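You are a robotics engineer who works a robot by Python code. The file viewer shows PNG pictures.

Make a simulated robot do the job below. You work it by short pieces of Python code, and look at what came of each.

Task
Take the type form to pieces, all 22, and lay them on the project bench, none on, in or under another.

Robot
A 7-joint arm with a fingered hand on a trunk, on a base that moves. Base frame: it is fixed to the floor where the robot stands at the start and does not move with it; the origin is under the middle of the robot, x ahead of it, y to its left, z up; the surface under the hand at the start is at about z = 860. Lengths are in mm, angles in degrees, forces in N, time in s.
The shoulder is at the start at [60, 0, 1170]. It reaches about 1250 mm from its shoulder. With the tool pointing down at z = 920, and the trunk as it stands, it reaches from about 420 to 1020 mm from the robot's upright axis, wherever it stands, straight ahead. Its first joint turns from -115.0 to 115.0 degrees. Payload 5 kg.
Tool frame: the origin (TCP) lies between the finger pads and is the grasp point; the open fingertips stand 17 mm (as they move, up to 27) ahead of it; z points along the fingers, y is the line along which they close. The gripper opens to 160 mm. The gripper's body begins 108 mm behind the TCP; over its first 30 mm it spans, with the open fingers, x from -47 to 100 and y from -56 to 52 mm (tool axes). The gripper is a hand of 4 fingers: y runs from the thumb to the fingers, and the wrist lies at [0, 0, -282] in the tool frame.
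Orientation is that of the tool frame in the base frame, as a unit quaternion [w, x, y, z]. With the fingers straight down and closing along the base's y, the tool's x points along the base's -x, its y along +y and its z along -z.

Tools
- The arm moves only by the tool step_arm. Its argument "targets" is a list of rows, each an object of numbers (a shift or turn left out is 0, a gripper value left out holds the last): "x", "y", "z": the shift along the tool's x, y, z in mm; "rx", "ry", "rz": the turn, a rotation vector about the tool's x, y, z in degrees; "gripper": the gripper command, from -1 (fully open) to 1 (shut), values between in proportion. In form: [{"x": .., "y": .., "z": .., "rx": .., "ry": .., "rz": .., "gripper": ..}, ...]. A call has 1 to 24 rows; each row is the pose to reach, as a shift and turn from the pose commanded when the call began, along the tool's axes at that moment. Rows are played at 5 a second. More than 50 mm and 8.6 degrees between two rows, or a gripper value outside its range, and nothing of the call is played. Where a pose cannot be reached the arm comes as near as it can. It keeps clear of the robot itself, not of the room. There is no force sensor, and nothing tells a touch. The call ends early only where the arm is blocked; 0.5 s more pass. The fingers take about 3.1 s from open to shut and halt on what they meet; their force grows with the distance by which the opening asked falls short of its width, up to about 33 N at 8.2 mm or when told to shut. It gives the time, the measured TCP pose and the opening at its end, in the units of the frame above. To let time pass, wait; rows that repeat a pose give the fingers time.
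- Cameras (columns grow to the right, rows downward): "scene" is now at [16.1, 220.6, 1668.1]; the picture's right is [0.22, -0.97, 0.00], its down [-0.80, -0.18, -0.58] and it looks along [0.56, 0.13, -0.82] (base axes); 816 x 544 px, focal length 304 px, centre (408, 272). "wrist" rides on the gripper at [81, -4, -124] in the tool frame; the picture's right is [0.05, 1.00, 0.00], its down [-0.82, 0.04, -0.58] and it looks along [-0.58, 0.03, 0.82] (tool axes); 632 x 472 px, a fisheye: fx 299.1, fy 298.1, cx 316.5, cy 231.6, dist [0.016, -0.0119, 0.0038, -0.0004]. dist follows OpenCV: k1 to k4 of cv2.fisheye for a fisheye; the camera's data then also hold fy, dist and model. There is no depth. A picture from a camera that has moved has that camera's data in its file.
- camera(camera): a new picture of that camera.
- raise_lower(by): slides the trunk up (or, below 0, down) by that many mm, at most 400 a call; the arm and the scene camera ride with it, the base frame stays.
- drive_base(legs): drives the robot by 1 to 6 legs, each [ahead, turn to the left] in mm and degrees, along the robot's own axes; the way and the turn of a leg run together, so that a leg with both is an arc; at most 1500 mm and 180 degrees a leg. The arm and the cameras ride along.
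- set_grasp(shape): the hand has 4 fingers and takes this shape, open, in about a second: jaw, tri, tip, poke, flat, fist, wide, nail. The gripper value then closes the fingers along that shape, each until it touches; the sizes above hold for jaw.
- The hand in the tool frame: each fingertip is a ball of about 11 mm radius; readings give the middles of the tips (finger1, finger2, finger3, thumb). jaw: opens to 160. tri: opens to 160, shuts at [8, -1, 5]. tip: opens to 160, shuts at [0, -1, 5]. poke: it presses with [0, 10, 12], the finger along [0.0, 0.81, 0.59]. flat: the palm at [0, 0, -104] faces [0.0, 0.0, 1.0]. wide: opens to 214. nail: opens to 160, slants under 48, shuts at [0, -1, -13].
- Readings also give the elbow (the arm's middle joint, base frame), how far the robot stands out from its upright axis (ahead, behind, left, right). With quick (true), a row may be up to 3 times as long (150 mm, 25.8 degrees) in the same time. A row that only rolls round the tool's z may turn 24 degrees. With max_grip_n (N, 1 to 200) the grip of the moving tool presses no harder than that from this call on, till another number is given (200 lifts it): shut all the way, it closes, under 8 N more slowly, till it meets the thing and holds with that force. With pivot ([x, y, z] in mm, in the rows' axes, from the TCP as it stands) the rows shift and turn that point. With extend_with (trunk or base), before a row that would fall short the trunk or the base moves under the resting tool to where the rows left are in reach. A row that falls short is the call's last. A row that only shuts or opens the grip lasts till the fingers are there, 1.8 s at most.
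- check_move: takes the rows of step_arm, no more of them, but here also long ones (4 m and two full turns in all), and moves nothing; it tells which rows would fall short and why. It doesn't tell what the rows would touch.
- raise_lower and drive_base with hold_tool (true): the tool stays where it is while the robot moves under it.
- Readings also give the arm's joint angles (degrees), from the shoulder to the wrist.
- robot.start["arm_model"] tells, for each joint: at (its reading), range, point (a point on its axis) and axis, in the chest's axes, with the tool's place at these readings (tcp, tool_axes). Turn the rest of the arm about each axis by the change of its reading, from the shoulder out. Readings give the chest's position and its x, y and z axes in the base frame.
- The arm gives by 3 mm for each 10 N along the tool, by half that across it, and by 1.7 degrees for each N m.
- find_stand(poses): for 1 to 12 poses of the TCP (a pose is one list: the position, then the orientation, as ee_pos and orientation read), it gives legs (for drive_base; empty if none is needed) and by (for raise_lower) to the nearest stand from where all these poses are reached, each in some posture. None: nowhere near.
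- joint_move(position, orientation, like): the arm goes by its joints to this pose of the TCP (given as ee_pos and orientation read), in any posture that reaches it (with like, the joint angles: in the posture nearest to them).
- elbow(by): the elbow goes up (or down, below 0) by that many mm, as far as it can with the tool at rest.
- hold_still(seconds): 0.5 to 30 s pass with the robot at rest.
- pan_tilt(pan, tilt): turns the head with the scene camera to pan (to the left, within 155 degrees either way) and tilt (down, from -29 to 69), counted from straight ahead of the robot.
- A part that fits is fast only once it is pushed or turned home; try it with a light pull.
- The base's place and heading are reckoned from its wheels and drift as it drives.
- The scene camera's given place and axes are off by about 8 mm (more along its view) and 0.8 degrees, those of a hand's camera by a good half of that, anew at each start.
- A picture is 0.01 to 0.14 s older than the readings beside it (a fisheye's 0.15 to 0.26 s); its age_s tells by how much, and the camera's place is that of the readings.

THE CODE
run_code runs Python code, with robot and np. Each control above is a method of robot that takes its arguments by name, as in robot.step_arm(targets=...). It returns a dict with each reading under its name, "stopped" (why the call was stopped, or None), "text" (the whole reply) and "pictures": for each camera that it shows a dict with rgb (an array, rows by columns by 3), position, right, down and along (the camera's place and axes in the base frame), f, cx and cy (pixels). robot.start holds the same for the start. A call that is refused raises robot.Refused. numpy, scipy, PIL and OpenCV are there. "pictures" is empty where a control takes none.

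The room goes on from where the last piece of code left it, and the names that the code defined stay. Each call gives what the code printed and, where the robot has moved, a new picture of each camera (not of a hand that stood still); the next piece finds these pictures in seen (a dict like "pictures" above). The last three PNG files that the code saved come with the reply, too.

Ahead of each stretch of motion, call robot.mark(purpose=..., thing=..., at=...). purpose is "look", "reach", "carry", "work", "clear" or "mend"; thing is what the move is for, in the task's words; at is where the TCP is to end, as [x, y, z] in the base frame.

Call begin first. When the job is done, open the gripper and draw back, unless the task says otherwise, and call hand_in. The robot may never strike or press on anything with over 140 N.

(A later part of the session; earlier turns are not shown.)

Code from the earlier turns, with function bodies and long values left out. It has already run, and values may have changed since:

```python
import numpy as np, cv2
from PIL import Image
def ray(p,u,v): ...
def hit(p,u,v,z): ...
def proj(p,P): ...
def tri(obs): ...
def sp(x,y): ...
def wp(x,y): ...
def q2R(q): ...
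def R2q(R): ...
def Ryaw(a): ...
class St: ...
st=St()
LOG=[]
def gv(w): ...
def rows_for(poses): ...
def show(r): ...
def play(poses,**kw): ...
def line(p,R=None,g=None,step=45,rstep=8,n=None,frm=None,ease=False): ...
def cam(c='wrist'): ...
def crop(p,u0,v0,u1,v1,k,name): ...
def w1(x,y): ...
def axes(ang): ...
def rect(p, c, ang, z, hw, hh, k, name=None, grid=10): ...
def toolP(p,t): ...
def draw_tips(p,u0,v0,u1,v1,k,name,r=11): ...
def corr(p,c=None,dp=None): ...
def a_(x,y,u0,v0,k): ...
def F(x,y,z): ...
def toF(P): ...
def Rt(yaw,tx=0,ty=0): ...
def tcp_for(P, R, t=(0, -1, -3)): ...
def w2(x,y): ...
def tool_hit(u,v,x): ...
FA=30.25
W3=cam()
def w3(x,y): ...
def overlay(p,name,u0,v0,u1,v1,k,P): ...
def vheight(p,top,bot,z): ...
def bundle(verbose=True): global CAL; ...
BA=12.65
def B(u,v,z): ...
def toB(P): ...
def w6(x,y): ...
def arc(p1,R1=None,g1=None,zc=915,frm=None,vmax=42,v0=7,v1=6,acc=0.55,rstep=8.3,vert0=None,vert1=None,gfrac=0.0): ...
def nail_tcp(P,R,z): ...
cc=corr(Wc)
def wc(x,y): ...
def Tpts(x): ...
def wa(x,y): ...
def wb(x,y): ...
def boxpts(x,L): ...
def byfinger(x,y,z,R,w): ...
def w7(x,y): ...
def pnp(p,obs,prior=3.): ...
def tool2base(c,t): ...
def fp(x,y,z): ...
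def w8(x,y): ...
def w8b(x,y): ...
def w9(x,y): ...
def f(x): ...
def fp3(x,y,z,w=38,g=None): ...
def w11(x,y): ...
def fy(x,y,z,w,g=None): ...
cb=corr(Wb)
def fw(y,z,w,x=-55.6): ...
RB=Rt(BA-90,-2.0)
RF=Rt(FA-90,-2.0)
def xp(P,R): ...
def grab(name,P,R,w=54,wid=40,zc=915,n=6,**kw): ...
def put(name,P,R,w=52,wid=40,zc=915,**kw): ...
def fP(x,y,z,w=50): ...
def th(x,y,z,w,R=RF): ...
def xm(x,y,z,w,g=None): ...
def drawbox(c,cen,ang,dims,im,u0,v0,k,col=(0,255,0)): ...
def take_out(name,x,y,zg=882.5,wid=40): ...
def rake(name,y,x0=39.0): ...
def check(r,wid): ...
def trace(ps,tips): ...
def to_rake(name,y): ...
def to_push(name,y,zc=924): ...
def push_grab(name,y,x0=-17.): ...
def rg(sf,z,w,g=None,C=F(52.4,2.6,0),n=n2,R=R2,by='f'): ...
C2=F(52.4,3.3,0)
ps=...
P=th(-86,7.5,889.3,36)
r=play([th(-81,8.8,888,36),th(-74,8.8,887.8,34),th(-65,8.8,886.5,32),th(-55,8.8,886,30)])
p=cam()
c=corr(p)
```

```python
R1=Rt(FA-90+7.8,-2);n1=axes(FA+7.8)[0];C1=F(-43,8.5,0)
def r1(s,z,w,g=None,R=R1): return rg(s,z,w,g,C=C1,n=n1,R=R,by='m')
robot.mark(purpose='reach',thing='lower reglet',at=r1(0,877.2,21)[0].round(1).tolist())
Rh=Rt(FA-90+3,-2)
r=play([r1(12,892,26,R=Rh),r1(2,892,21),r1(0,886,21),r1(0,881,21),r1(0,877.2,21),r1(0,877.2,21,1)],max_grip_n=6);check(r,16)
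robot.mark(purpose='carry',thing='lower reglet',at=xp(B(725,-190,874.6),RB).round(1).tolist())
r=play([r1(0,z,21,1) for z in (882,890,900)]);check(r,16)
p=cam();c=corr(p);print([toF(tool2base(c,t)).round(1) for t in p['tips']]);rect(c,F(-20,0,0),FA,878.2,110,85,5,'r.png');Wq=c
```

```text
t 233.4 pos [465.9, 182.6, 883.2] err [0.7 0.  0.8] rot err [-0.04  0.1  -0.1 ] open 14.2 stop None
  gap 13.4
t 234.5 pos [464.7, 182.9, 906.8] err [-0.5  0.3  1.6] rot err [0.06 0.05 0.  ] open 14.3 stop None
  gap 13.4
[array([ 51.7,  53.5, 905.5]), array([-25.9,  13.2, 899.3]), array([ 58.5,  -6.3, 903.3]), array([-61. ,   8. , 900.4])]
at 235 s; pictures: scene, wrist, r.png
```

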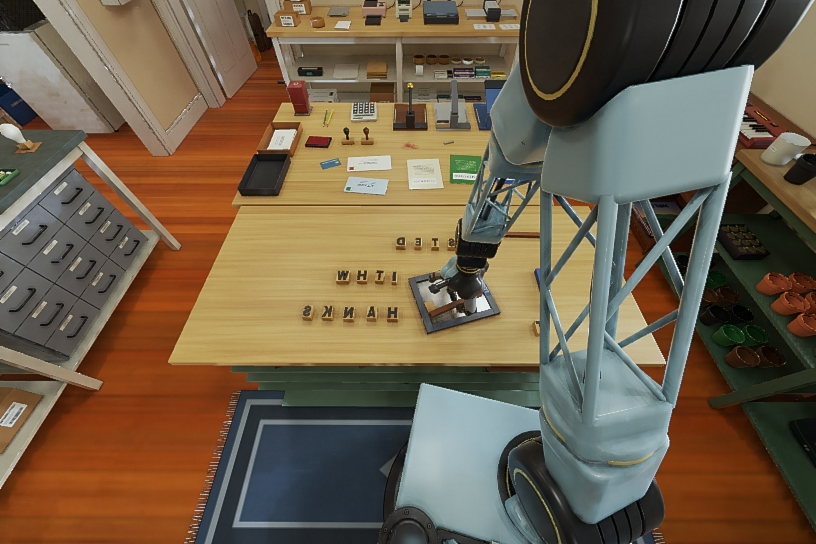

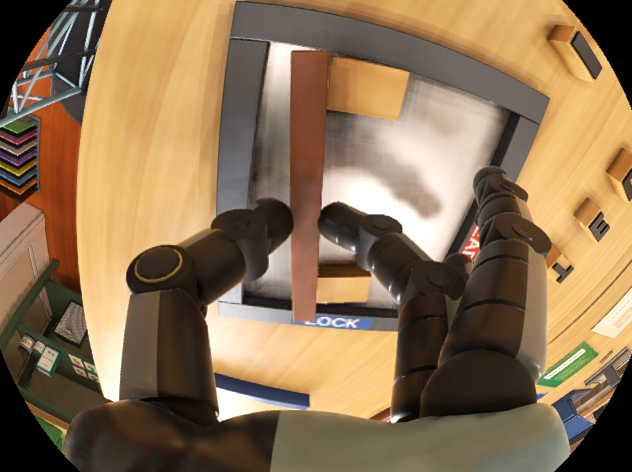

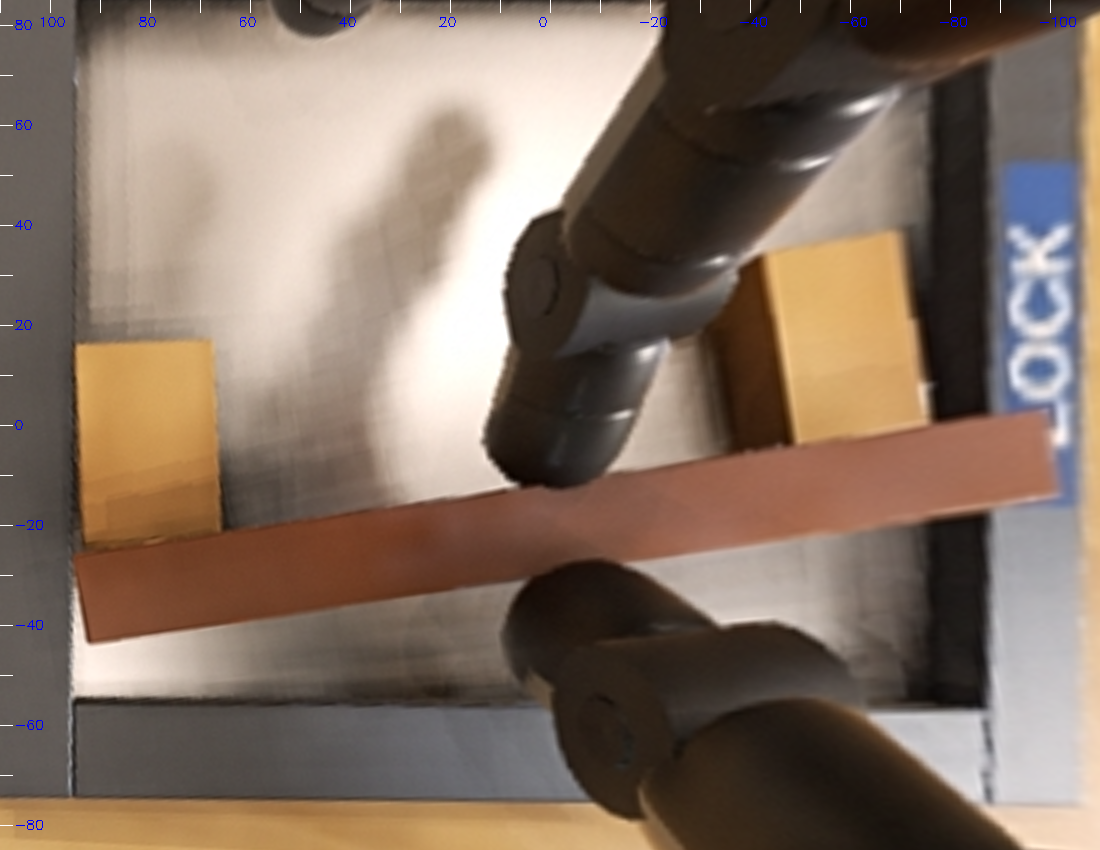

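```python
put('lower reglet',B(725,-190,874.6),RB,w=32,wid=16,zc=925,vmax=38)
p=cam();crop(p,120,20,520,420,2.5,'w.png')
Rq=Rt(FA-90+8,-2);Pq=xp(F(-3.5,-61,892),Rq)
robot.mark(purpose='reach',thing='quad on the lock side',at=xp(F(-3.5,-61,877.2),Rq).round(1).tolist())
r=play(arc(Pq,Rq,gv(52),zc=920,gfrac=0.12,vert0=25))
p=cam();c=corr(p);rect(c,F(0,-60,0),FA,878.2,60,55,8,'r.png');print([toF(tool2base(c,t)).round(1) for t in p['tips']])
```

```text
t 238.0 pos [750.2, -25.4, 880.1] err [0.2 1.  0.3] rot err [-0.3  -0.07  0.26] open 14.3 stop None
  gap 13.4
t 239.7 pos [750.4, -25.8, 879.9] err [0.4 0.6 0.1] rot err [-0.3  -0.07  0.26] open 31.8 stop None
t 242.7 pos [534.2, 143.0, 898.5] err [-0.1  0.6  1.3] rot err [ 0.01 -0.05  0.05] open 52.2 stop None
[array([116.7, -12.5, 917. ]), array([ 35.3, -54.3, 893.1]), array([126. , -72. , 918.1]), array([-40.6, -64.4, 892.5])]
at 243 s; pictures: scene, wrist, w.png, r.png
```

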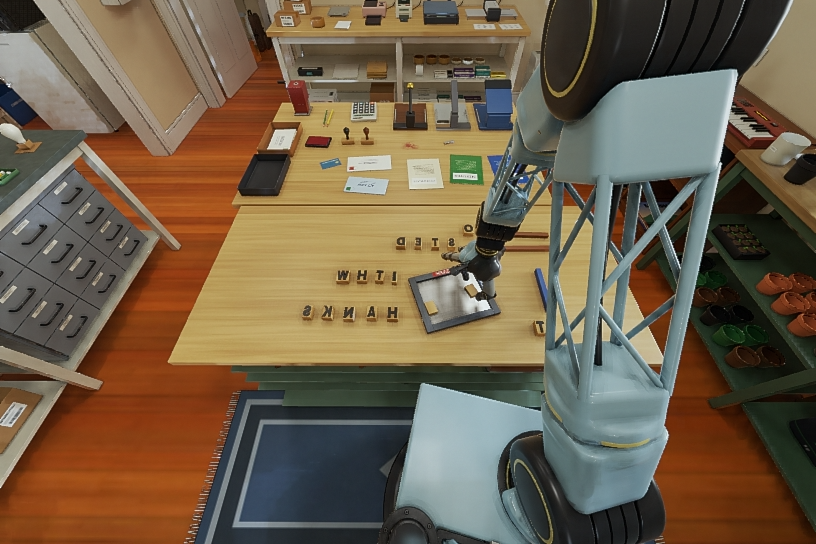

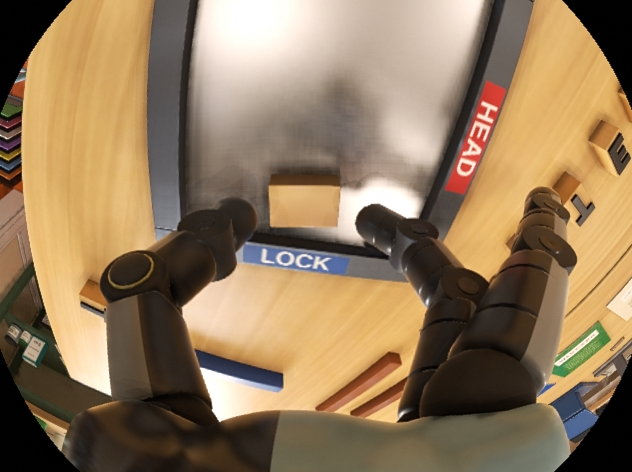

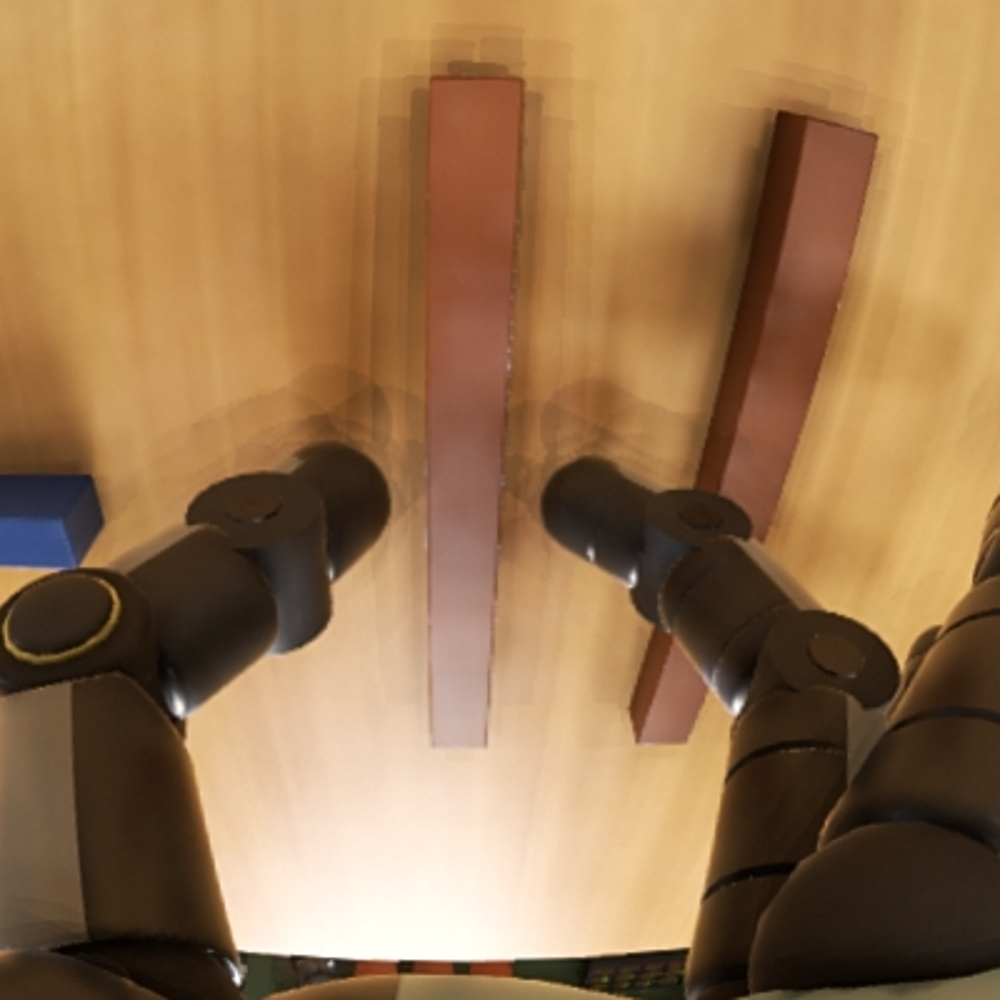

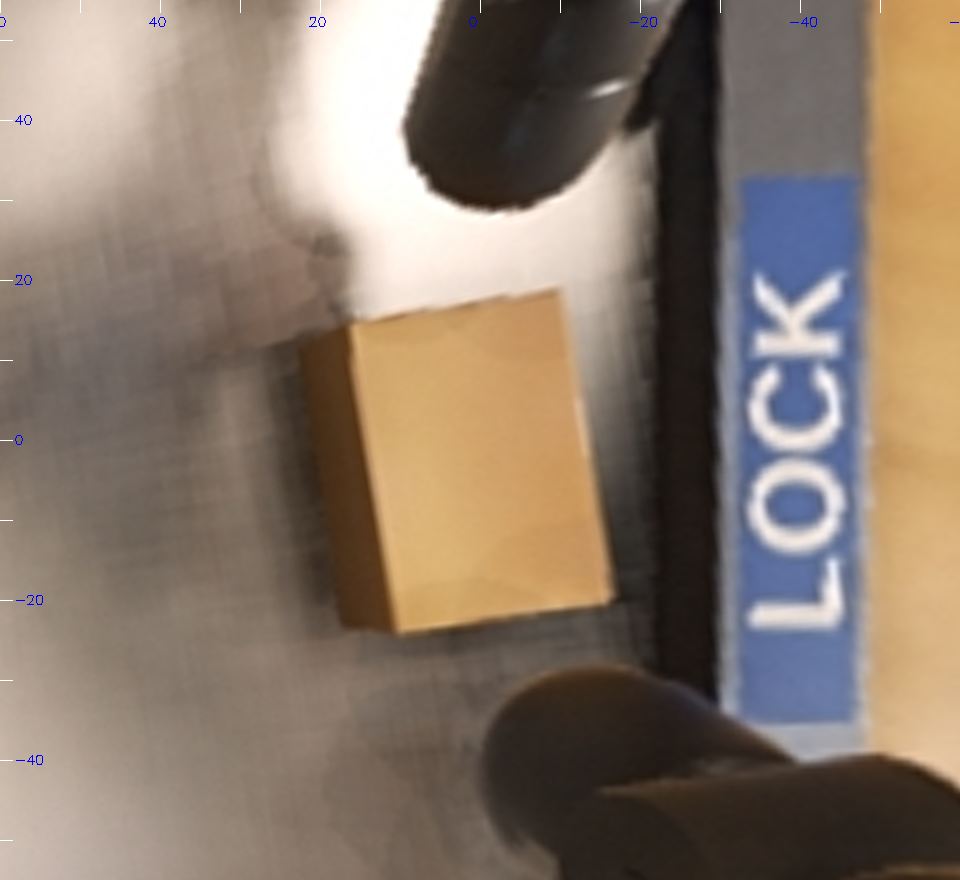

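```python
def qp(x,y,z,w,R,g=None): return (xp(F(x,y,z),R),R,gv(w) if g is None else g)
r=play([qp(-3.5,-61.6,884,48,Rq),qp(-3.5,-61.6,877.2,44,Rq),qp(-3.5,-61.6,877.2,44,Rq,1)],max_grip_n=5);check(r,40)
put('quad on the lock side',B(560,-118,874.6),RB,w=54,wid=40,zc=915,vert0=20)
p=cam();crop(p,120,80,520,420,2.5,'w.png')
Rq2=Rt(FA-90+1.5,-2)
robot.mark(purpose='reach',thing='quad on the far side',at=qp(-23.7,78.3,877.2,44,Rq2)[0].round(1).tolist())
r=play(arc(xp(F(-23.7,78.3,892),Rq2),Rq2,gv(50),zc=912,gfrac=0.2,vert0=22))
p=cam();c=corr(p);rect(c,F(-20,80,0),FA,878.2,60,60,8,'r.png');print([toF(tool2base(c,t)).round(1) for t in p['tips']])
```

```text
t 244.4 pos [534.6, 143.5, 883.3] err [-0.   1.6  0.9] rot err [-0.04 -0.16  0.05] open 39.4 stop None
  gap 36.8
t 246.7 pos [573.4, 8.6, 879.4] err [ 0.2  0.9 -0.4] rot err [-0.01  0.29  0.1 ] open 37.7 stop None
  gap 37.0
t 248.4 pos [573.5, 8.7, 879.3] err [ 0.3  1.  -0.5] rot err [-0.01  0.29  0.1 ] open 56.1 stop None
t 251.3 pos [446.3, 253.0, 896.6] err [-0.5  0.5 -0.6] rot err [ 0.21 -0.05 -0.31] open 49.7 stop None
[array([ 94.1, 112.7, 910. ]), array([ 14.3,  80.7, 891.6]), array([102.6,  52.3, 917.9]), array([-58.8,  79.2, 891.4])]
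at 251 s; pictures: scene, wrist, w.png, r.png
```

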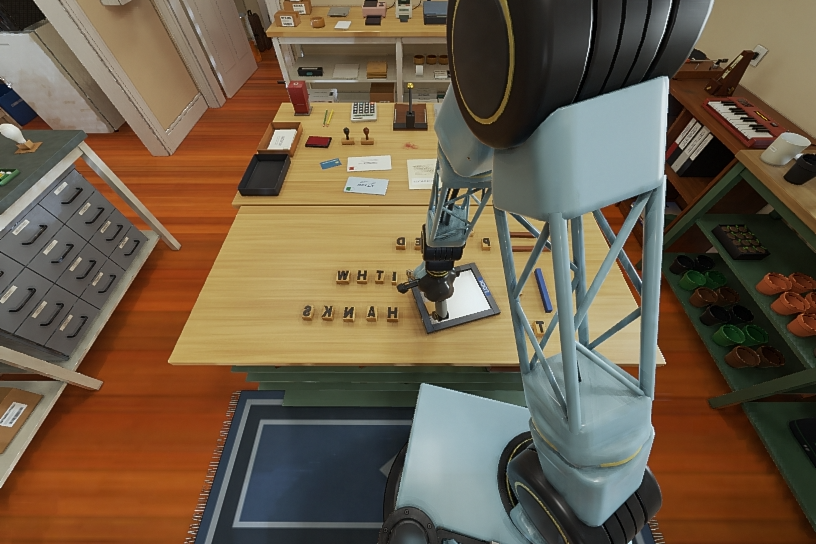

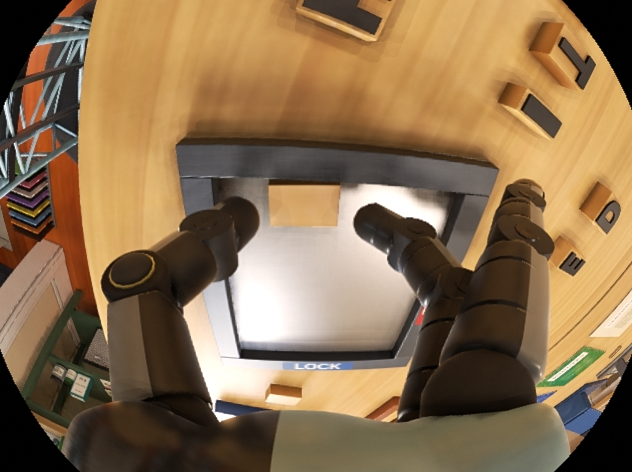

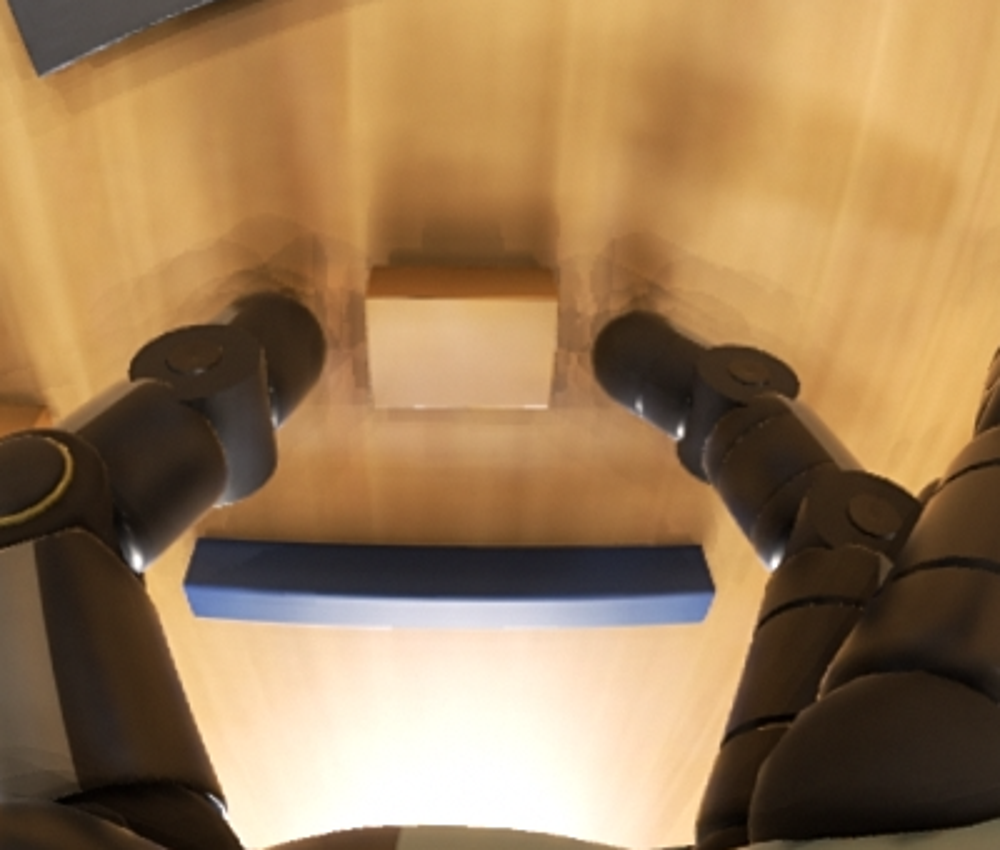

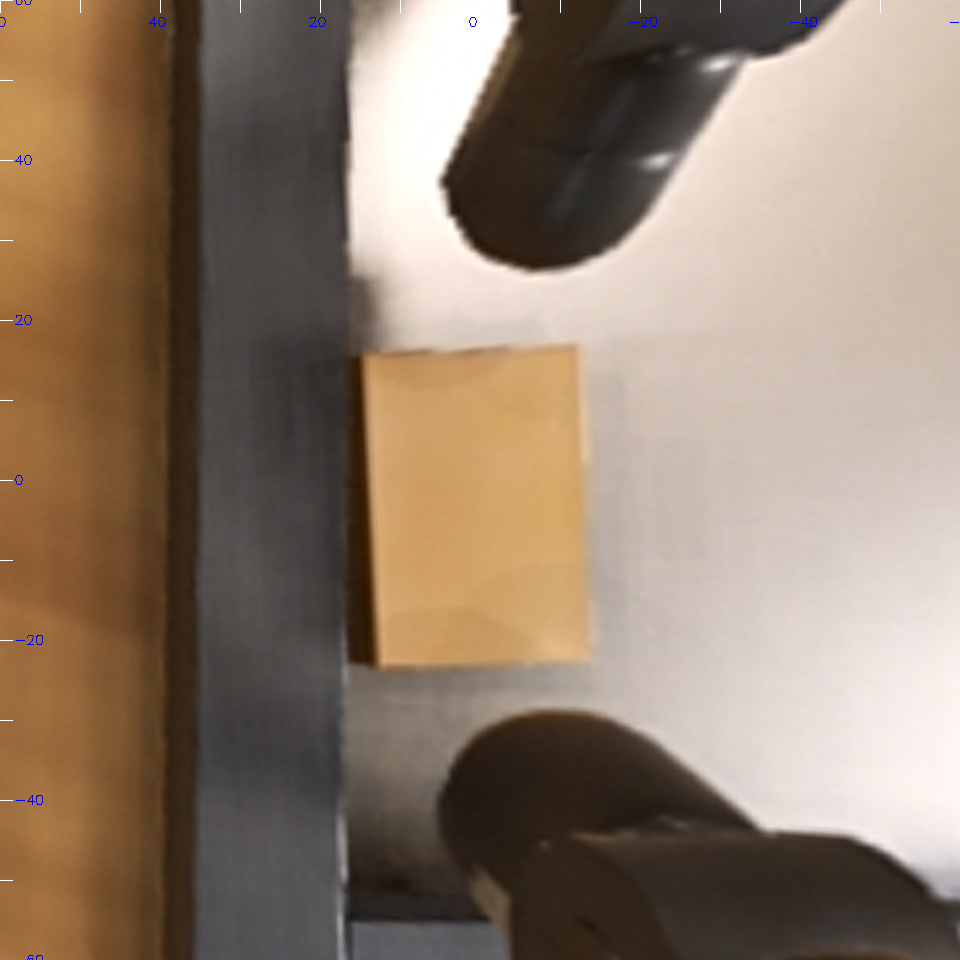

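```python
r=play([qp(-24.3,78,884,47,Rq2),qp(-24.3,78,877.2,44,Rq2),qp(-24.3,78,877.2,44,Rq2,1)],max_grip_n=5);check(r,40)
put('quad on the far side',B(600,486,874.6),RB,w=56,wid=40,zc=922,vert0=30)
p=cam();crop(p,120,80,520,420,2.5,'w.png')
```

```text
t 253.1 pos [446.5, 252.6, 883.5] err [0.1 0.7 1.1] rot err [ 0.01  0.07 -0.31] open 37.2 stop None
  gap 36.6
t 256.4 pos [482.7, 607.7, 881.9] err [2.7 1.9 2.1] rot err [-0.15  0.11  0.01] open 36.5 stop None
  gap 36.6
t 258.0 pos [482.6, 607.7, 881.9] err [2.6 1.9 2.1] rot err [-0.13 -0.05  0.01] open 56.9 stop None
at 258 s; pictures: scene, wrist, w.png
```

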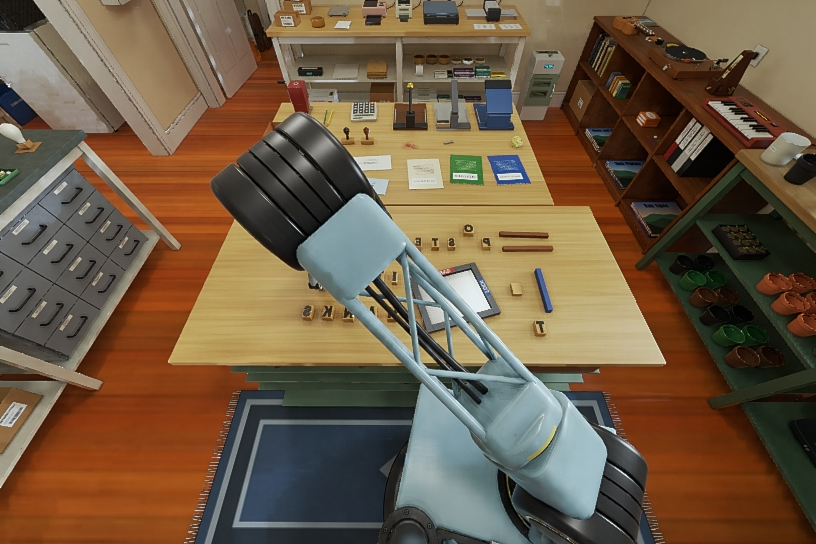

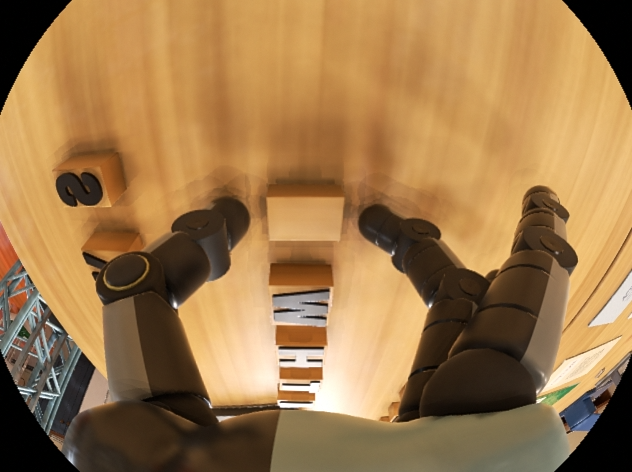

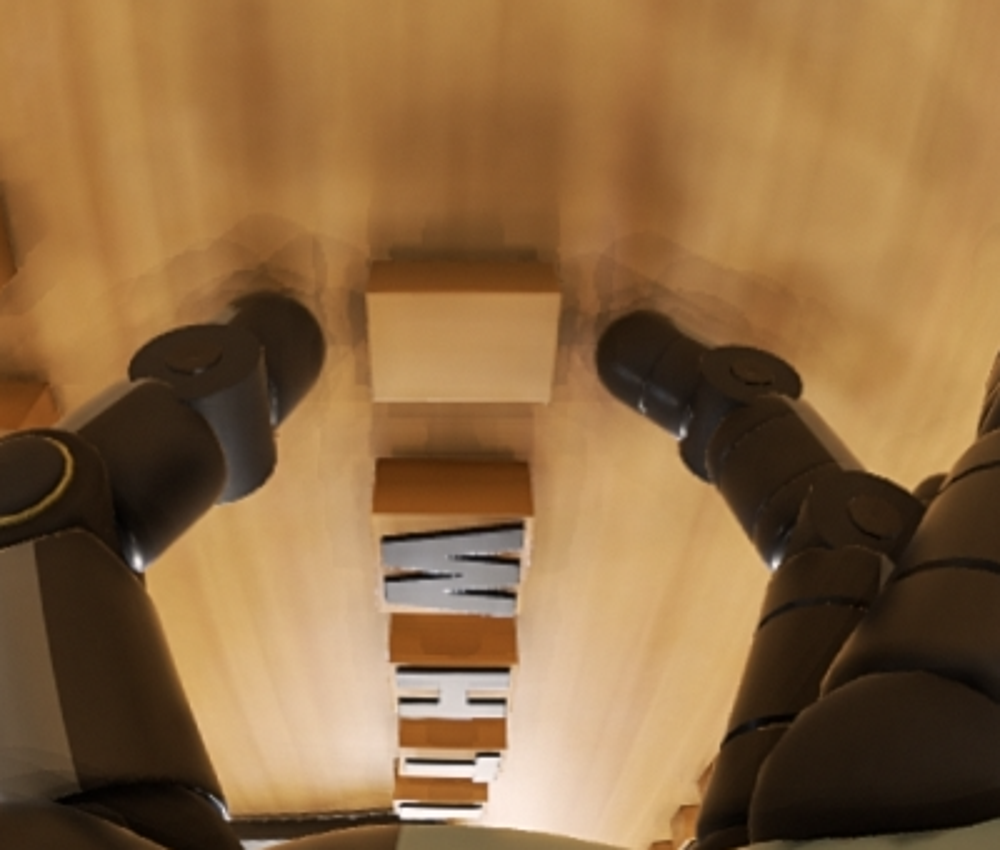

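```python
pe=B(560,230,1090)
robot.mark(purpose='clear',thing='the pieces of the type form',at=pe.round(1).tolist())
p0=st.p.copy()
def bz(t): 
    A=p0;Bq=p0+[0,0,150];return (1-t)**2*A+2*t*(1-t)*Bq+t*t*pe
ts=[0.03,0.09,0.18,0.3,0.43,0.56,0.67,0.77,0.86,0.93,0.98,1.0]
ps=[(bz(t),RB,gv(56) if i<3 else max(-1,gv(56+(i-2)*13))) for i,t in enumerate(ts)]
print(np.linalg.norm(np.diff([p0]+[q[0] for q in ps],axis=0),axis=1).round(0))
r=play(ps,max_grip_n=200)
p=cam();c=corr(p);Image.fromarray(p['rgb']).resize((1264,944),Image.BICUBIC).save('w.png')
s=cam('scene');crop(s,280,200,580,350,5,'s.png')
```

```text
[ 9. 17. 26. 34. 39. 43. 41. 41. 40. 34. 26. 11.]
t 260.9 pos [496.2, 348.2, 1090.3] err [0.2 1.1 0.3] rot err [-0.06  0.04  0.01] open 109.8 stop None
at 261 s; pictures: scene, wrist, w.png, s.png
```

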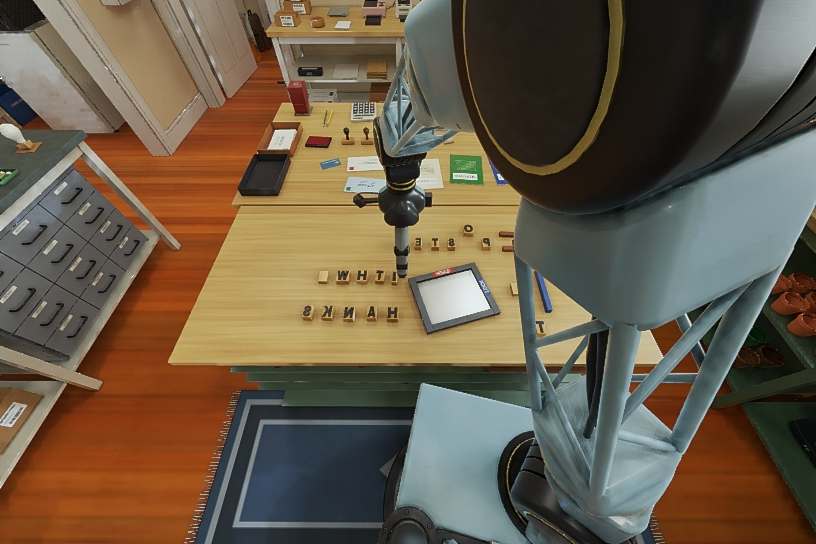

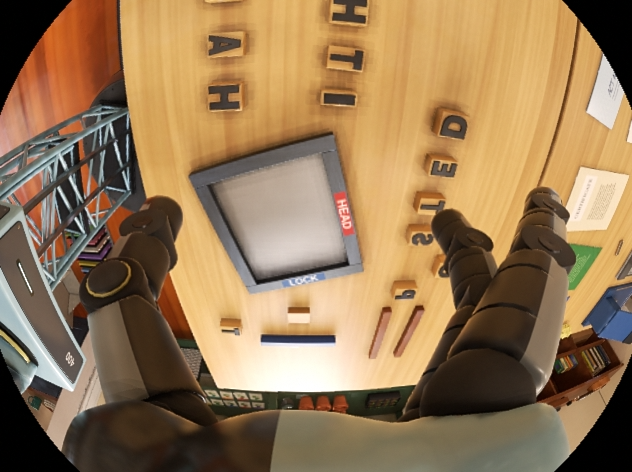

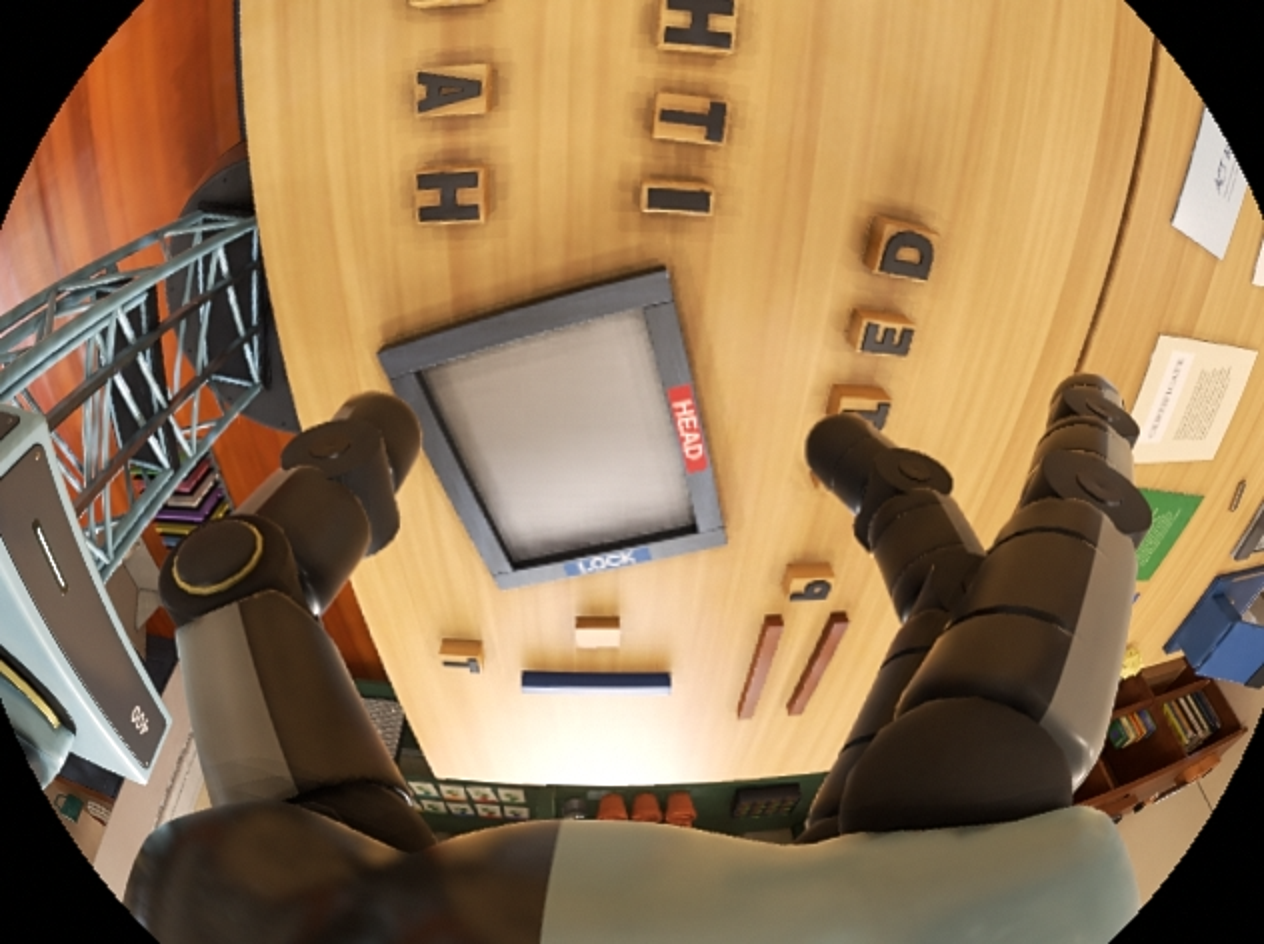

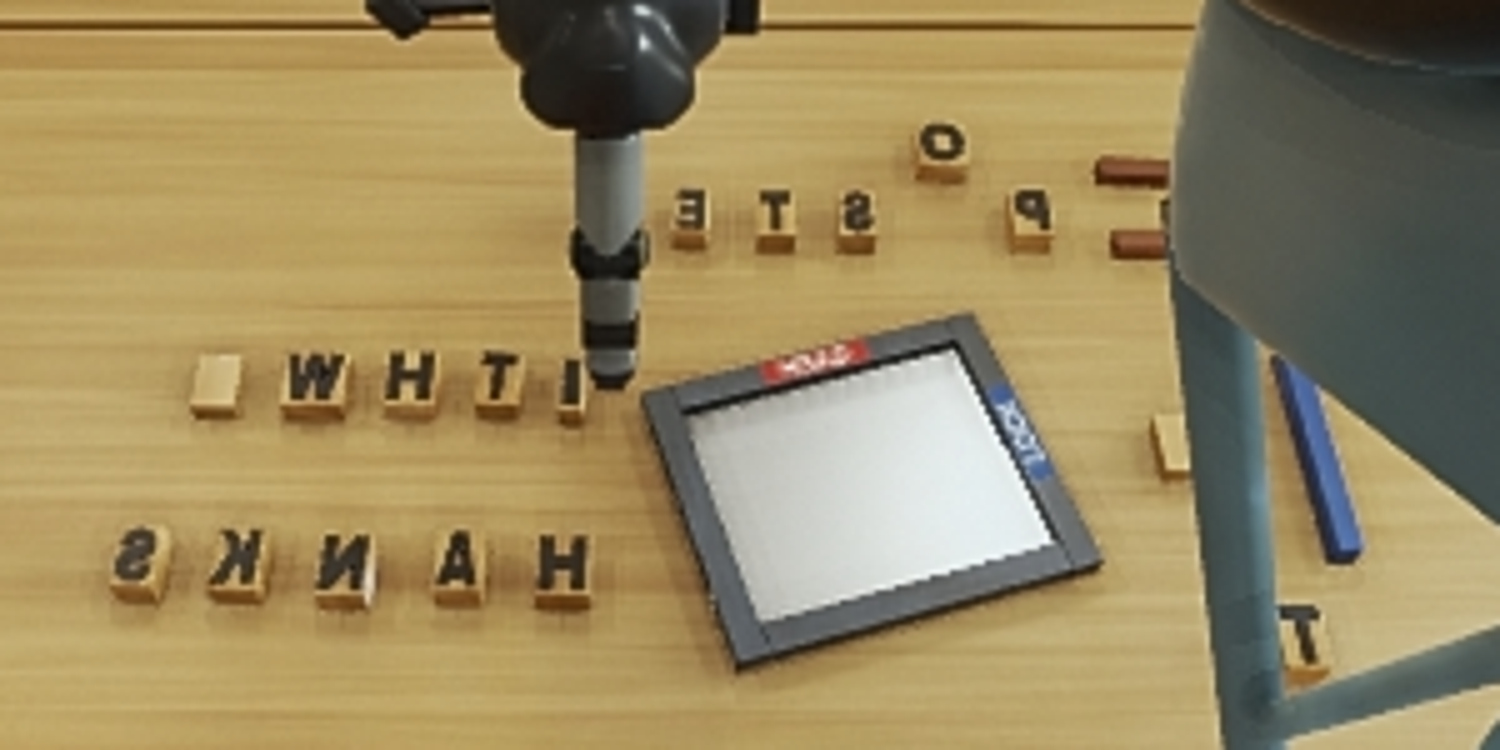

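```python
ims=[cam('scene')['rgb'].astype(float) for _ in range(5)]
av=np.mean(ims,0).astype(np.uint8)
Image.fromarray(av[295:335,295:410]).resize((1380,480),Image.LANCZOS).save('s.png')
p=cam();c=corr(p);rect(c,B(600,60,0),BA,878,400,260,1.8,'r.png',grid=0)
s0=robot.start['pictures']['scene']['rgb']
Image.fromarray(np.vstack([s0[90:380,160:680],av[90:380,160:680]])).resize((1040,1160),Image.BICUBIC).save('w.png')
```

```text
at 261 s; pictures: s.png, r.png, w.png
```

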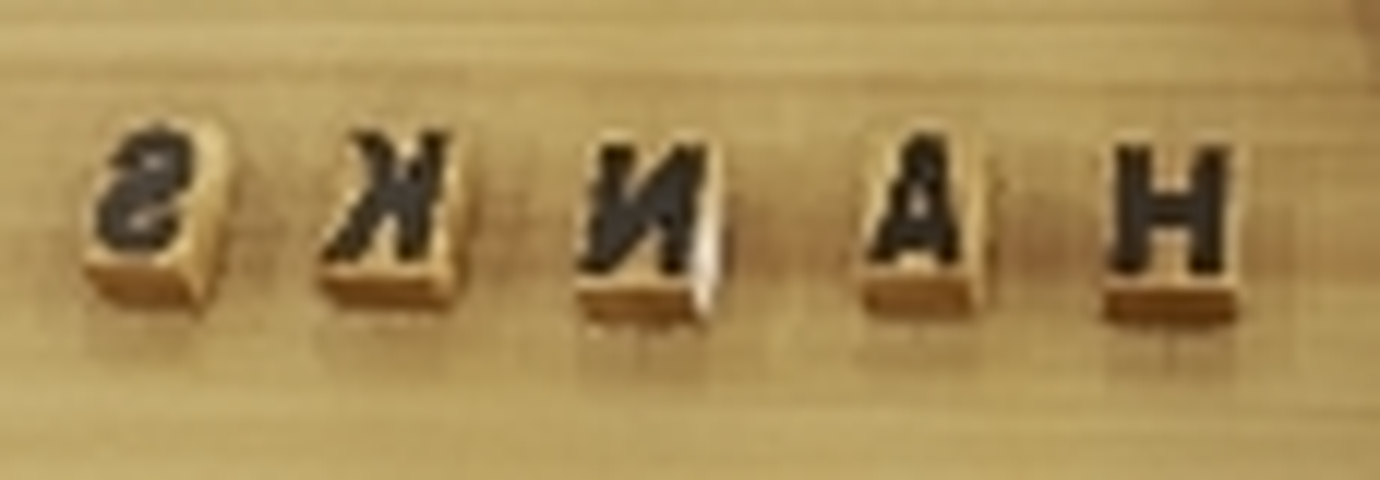

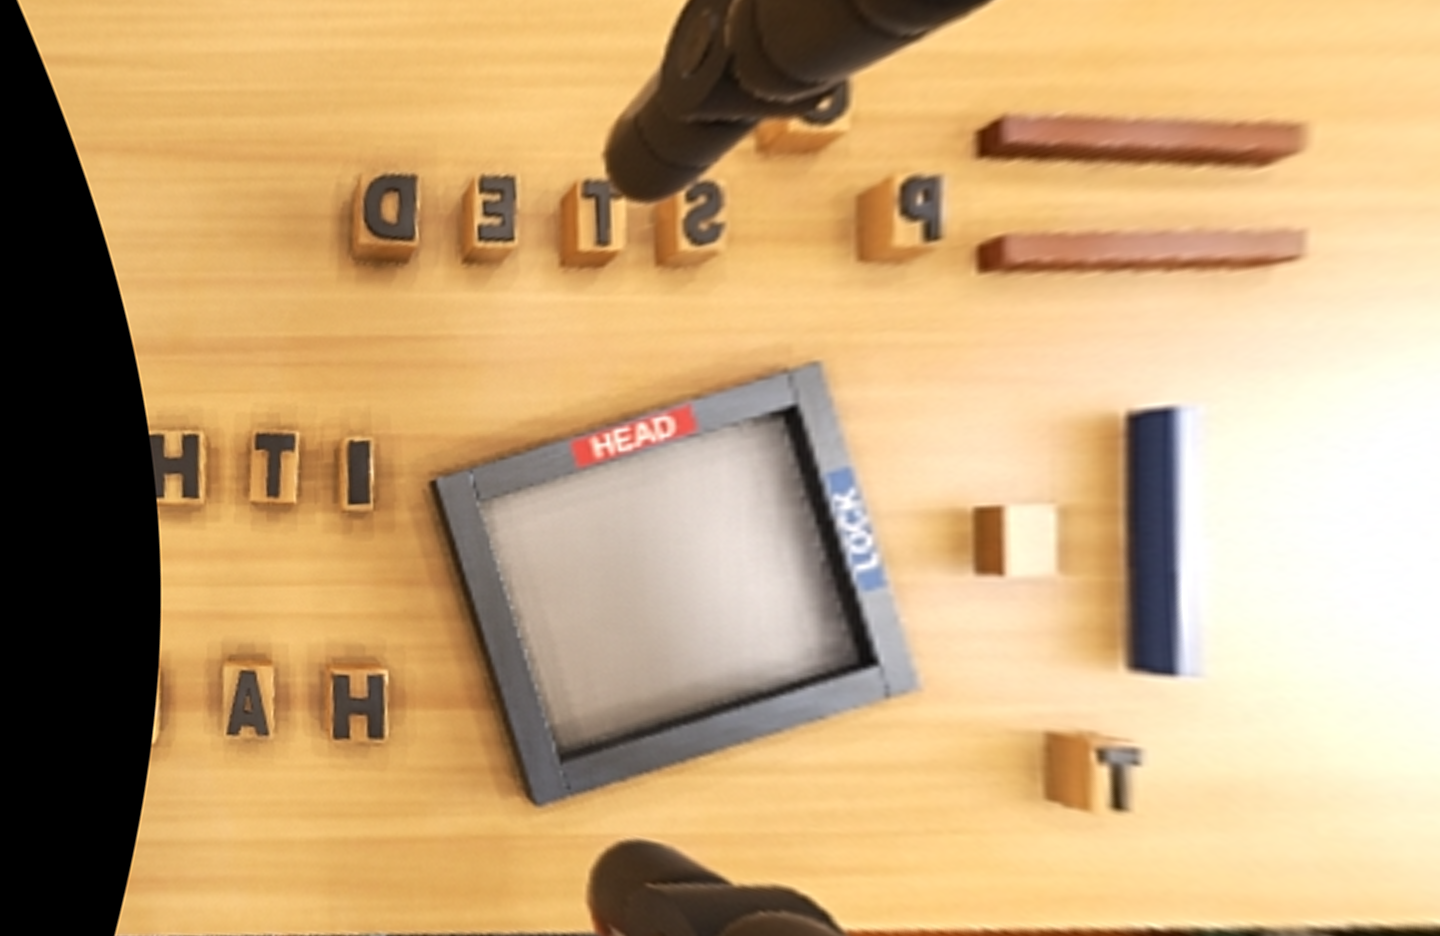

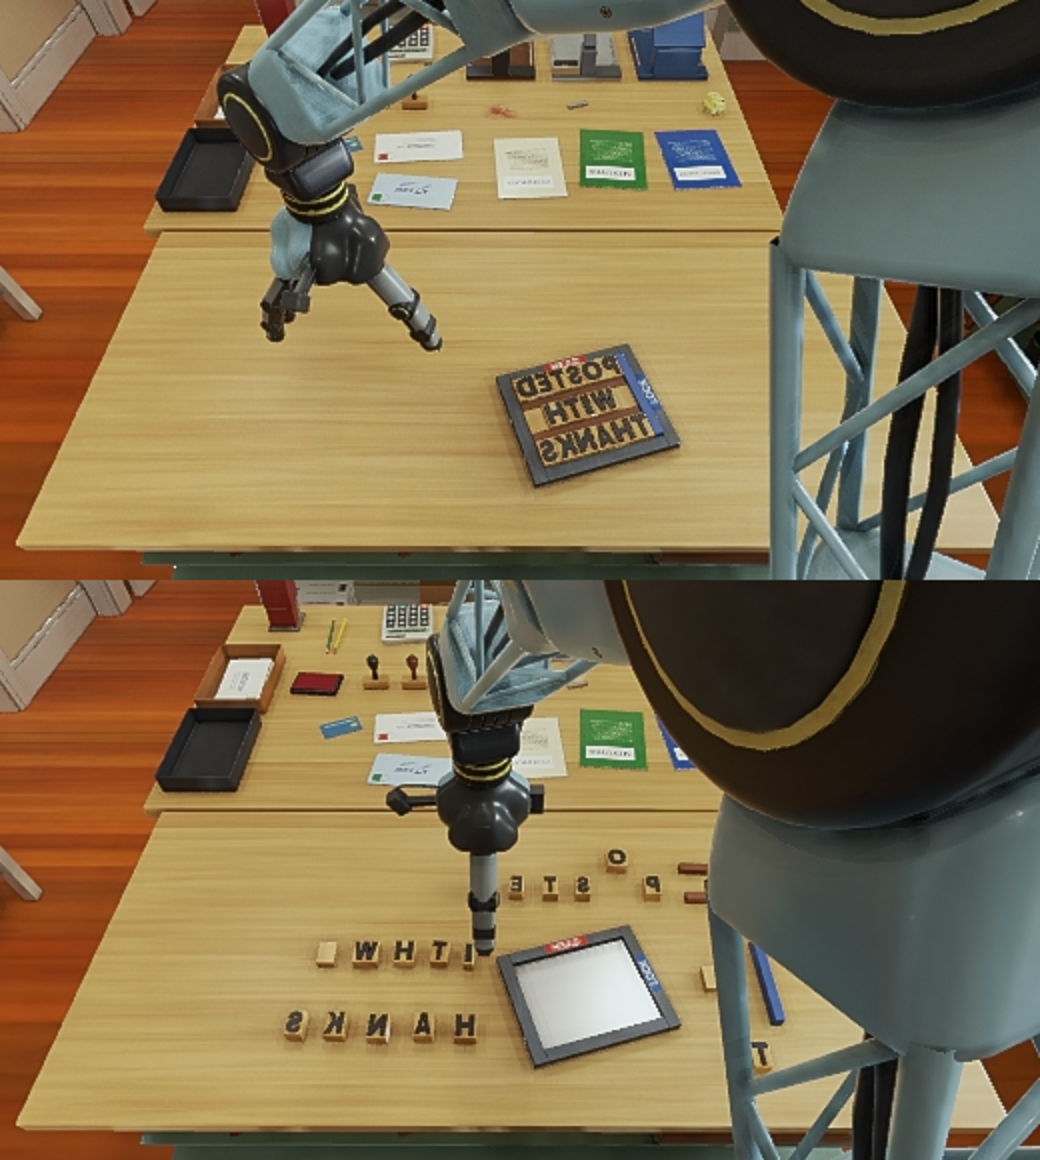

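```python
pics={}
for k,v in list(globals().items()):
    if isinstance(v,dict) and 'rgb' in v: pics[k]=v
    elif isinstance(v,dict) and v and all(isinstance(x,dict) and 'rgb' in x for x in v.values()):
        for kk,x in v.items(): pics[k+'.'+str(kk)]=x
for i,l in enumerate(LOG):
    for kk,x in (l.get('pictures') or {}).items(): pics[f'LOG{i}.{kk}']=x
print(len(pics))
Nc=B(469,389,872)
for k,v in pics.items():
    uv=proj(v,Nc);print(k,v['rgb'].shape[:2],toB(v['position']).round(0),uv.round(0))
```

```text
Traceback (most recent call last):
  File "code98", line 5, in <module>
    for kk,x in v.items(): pics[k+'.'+str(kk)]=x
                ~~~~~~~^^
RuntimeError: dictionary changed size during iteration
at 261 s; pictures: none, as the robot has not moved
```

```python
def collect():
    out={}
    for k,v in list(globals().items()):
        if k=='pics': continue
        if isinstance(v,dict) and 'rgb' in v: out[k]=v
        elif isinstance(v,dict) and v and all(isinstance(x,dict) and 'rgb' in x for x in v.values()):
            for kk,x in list(v.items()): out[k+'.'+str(kk)]=x
    for i,l in enumerate(LOG):
        for kk,x in (l.get('pictures') or {}).items(): out[f'LOG{i}.{kk}']=x
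    return out
pics=collect();print(len(pics))
Nc=B(469,389,872)
for k,v in pics.items():
    uv=proj(v,Nc);print(k,v['rgb'].shape[:2],toB(v['position']).round(0),uv.round(0))
```

```text
90
seen.scene (544, 816) [  64.  212. 1668.] [347. 315.]
seen.wrist (472, 632) [ 552.  312. 1215.] [231. -18.]
s (544, 816) [  64.  212. 1668.] [347. 315.]
v.seen.scene (544, 816) [  64.  212. 1668.] [347. 315.]
v.seen.wrist (472, 632) [ 552.  312. 1215.] [231. -18.]
v.s (544, 816) [  64.  212. 1668.] [347. 315.]
v.c (472, 632) [ 556.  316. 1217.] [226. -13.]
v.p (472, 632) [ 552.  312. 1215.] [231. -18.]
v.S0 (544, 816) [  64.  212. 1668.] [347. 315.]
v.W0 (472, 632) [ 428.  397. 1234.] [315.  82.]
v.W1 (472, 632) [ 480.  -31. 1134.] [598. 202.]
v.S1 (544, 816) [  64.  211. 1668.] [347. 315.]
v.MOUNT (472, 632) [  78.  -22. -124.] [471. -11.]
v.VIEWS.W0 (472, 632) [ 428.  397. 1234.] [315.  82.]
v.VIEWS.W1 (472, 632) [ 480.  -31. 1134.] [598. 202.]
v.VIEWS.W2 (472, 632) [ 489.  -39. 1026.] [631. 230.]
v.VIEWS.W3 (472, 632) [ 533.   74. 1038.] [ 389. -276.]
v.W2 (472, 632) [ 489.  -39. 1026.] [631. 230.]
v.W2c (472, 632) [ 484.  -38. 1031.] [624. 232.]
v.S2 (544, 816) [  63.  211. 1668.] [347. 315.]
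v.W3 (472, 632) [ 533.   74. 1038.] [ 389. -276.]
v.W (472, 632) [ 535.   76. 1033.] [ 387. -280.]
v.W4 (472, 632) [ 535.   76. 1033.] [ 387. -280.]
v.Wa (472, 632) [ 536.  188. 1018.] [ 323. -246.]
v.Wb (472, 632) [ 408.   36. 1015.] [595. 287.]
v.Wc (472, 632) [ 465.   77. 1027.] [ 462. -251.]
v.W5 (472, 632) [ 489.  -44. 1019.] [621. 223.]
v.c5 (472, 632) [ 485.  -41. 1022.] [616. 225.]
v.W6 (472, 632) [ 487.  -95. 1040.] [638. 206.]
v.c6 (472, 632) [ 482.  -93. 1043.] [633. 207.]
v.S (544, 816) [  64.  211. 1669.] [347. 315.]
v.cc (472, 632) [ 468.   82. 1030.] [ 455. -247.]
v.ca (472, 632) [ 538.  192. 1021.] [ 314. -239.]
v.cb (472, 632) [ 394.   69. 1035.] [560. 277.]
v.W7 (472, 632) [ 471.  -57. 1042.] [604. 274.]
v.c7 (472, 632) [ 469.  -55. 1047.] [599. 276.]
v.M (472, 632) [  83.  -19. -127.] [467.  -9.]
v.W8 (472, 632) [ 463.  -71. 1055.] [603. 279.]
v.c8 (472, 632) [ 462.  -68. 1057.] [599. 279.]
v.W9 (472, 632) [ 438.  -55. 1054.] [630. 152.]
v.c9 (472, 632) [ 438.  -51. 1059.] [625. 156.]
v.W10 (472, 632) [ 437.  -76. 1054.] [632. 152.]
v.c10 (472, 632) [ 436.  -71. 1058.] [627. 154.]
v.W11 (472, 632) [ 431.  -63. 1042.] [588. 297.]
v.c11 (472, 632) [ 426.  -61. 1045.] [583. 298.]
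v.Wm (472, 632) [ 482.  148. 1026.] [ 429. -230.]
v.Wq (472, 632) [ 453.  153. 1031.] [ 508. -178.]
v.pics.seen.scene (544, 816) [  64.  212. 1668.] [347. 315.]
c (472, 632) [ 556.  316. 1217.] [226. -13.]
p (472, 632) [ 552.  312. 1215.] [231. -18.]
S0 (544, 816) [  64.  212. 1668.] [347. 315.]
W0 (472, 632) [ 428.  397. 1234.] [315.  82.]
W1 (472, 632) [ 480.  -31. 1134.] [598. 202.]
S1 (544, 816) [  64.  211. 1668.] [347. 315.]
MOUNT (472, 632) [  78.  -22. -124.] [471. -11.]
VIEWS.W0 (472, 632) [ 428.  397. 1234.] [315.  82.]
VIEWS.W1 (472, 632) [ 480.  -31. 1134.] [598. 202.]
VIEWS.W2 (472, 632) [ 489.  -39. 1026.] [631. 230.]
VIEWS.W3 (472, 632) [ 533.   74. 1038.] [ 389. -276.]
W2 (472, 632) [ 489.  -39. 1026.] [631. 230.]
W2c (472, 632) [ 484.  -38. 1031.] [624. 232.]
S2 (544, 816) [  63.  211. 1668.] [347. 315.]
W3 (472, 632) [ 533.   74. 1038.] [ 389. -276.]
W (472, 632) [ 535.   76. 1033.] [ 387. -280.]
W4 (472, 632) [ 535.   76. 1033.] [ 387. -280.]
Wa (472, 632) [ 536.  188. 1018.] [ 323. -246.]
Wb (472, 632) [ 408.   36. 1015.] [595. 287.]
Wc (472, 632) [ 465.   77. 1027.] [ 462. -251.]
W5 (472, 632) [ 489.  -44. 1019.] [621. 223.]
c5 (472, 632) [ 485.  -41. 1022.] [616. 225.]
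W6 (472, 632) [ 487.  -95. 1040.] [638. 206.]
c6 (472, 632) [ 482.  -93. 1043.] [633. 207.]
S (544, 816) [  64.  211. 1669.] [347. 315.]
cc (472, 632) [ 468.   82. 1030.] [ 455. -247.]
ca (472, 632) [ 538.  192. 1021.] [ 314. -239.]
cb (472, 632) [ 394.   69. 1035.] [560. 277.]
W7 (472, 632) [ 471.  -57. 1042.] [604. 274.]
c7 (472, 632) [ 469.  -55. 1047.] [599. 276.]
M (472, 632) [  83.  -19. -127.] [467.  -9.]
W8 (472, 632) [ 463.  -71. 1055.] [603. 279.]
c8 (472, 632) [ 462.  -68. 1057.] [599. 279.]
W9 (472, 632) [ 438.  -55. 1054.] [630. 152.]
c9 (472, 632) [ 438.  -51. 1059.] [625. 156.]
W10 (472, 632) [ 437.  -76. 1054.] [632. 152.]
c10 (472, 632) [ 436.  -71. 1058.] [627. 154.]
W11 (472, 632) [ 431.  -63. 1042.] [588. 297.]
c11 (472, 632) [ 426.  -61. 1045.] [583. 298.]
Wm (472, 632) [ 482.  148. 1026.] [ 429. -230.]
Wq (472, 632) [ 453.  153. 1031.] [ 508. -178.]
x (544, 816) [  64.  212. 1668.] [347. 315.]
at 261 s; pictures: none, as the robot has not moved
```

```python
a=rect(corr(W3),F(-55,0,0),FA,883.4,105,32,6)
b=rect(cc,F(-55,0,0),FA,883.4,105,32,6)
d=rect(cb,F(-55,0,0),FA,883.4,105,32,6)
Image.fromarray(np.vstack([a,b,d])).save('r.png')
s=cam('scene');crop(s,330,298,368,330,24,'s.png')
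im=np.array(Image.open('s.png'));drawbox(s,B(469-4,389-2,870.2),BA,(40,33,20.4),im,330,298,24);Image.fromarray(im).save('s.png')
```

```text
at 261 s; pictures: r.png, s.png
```

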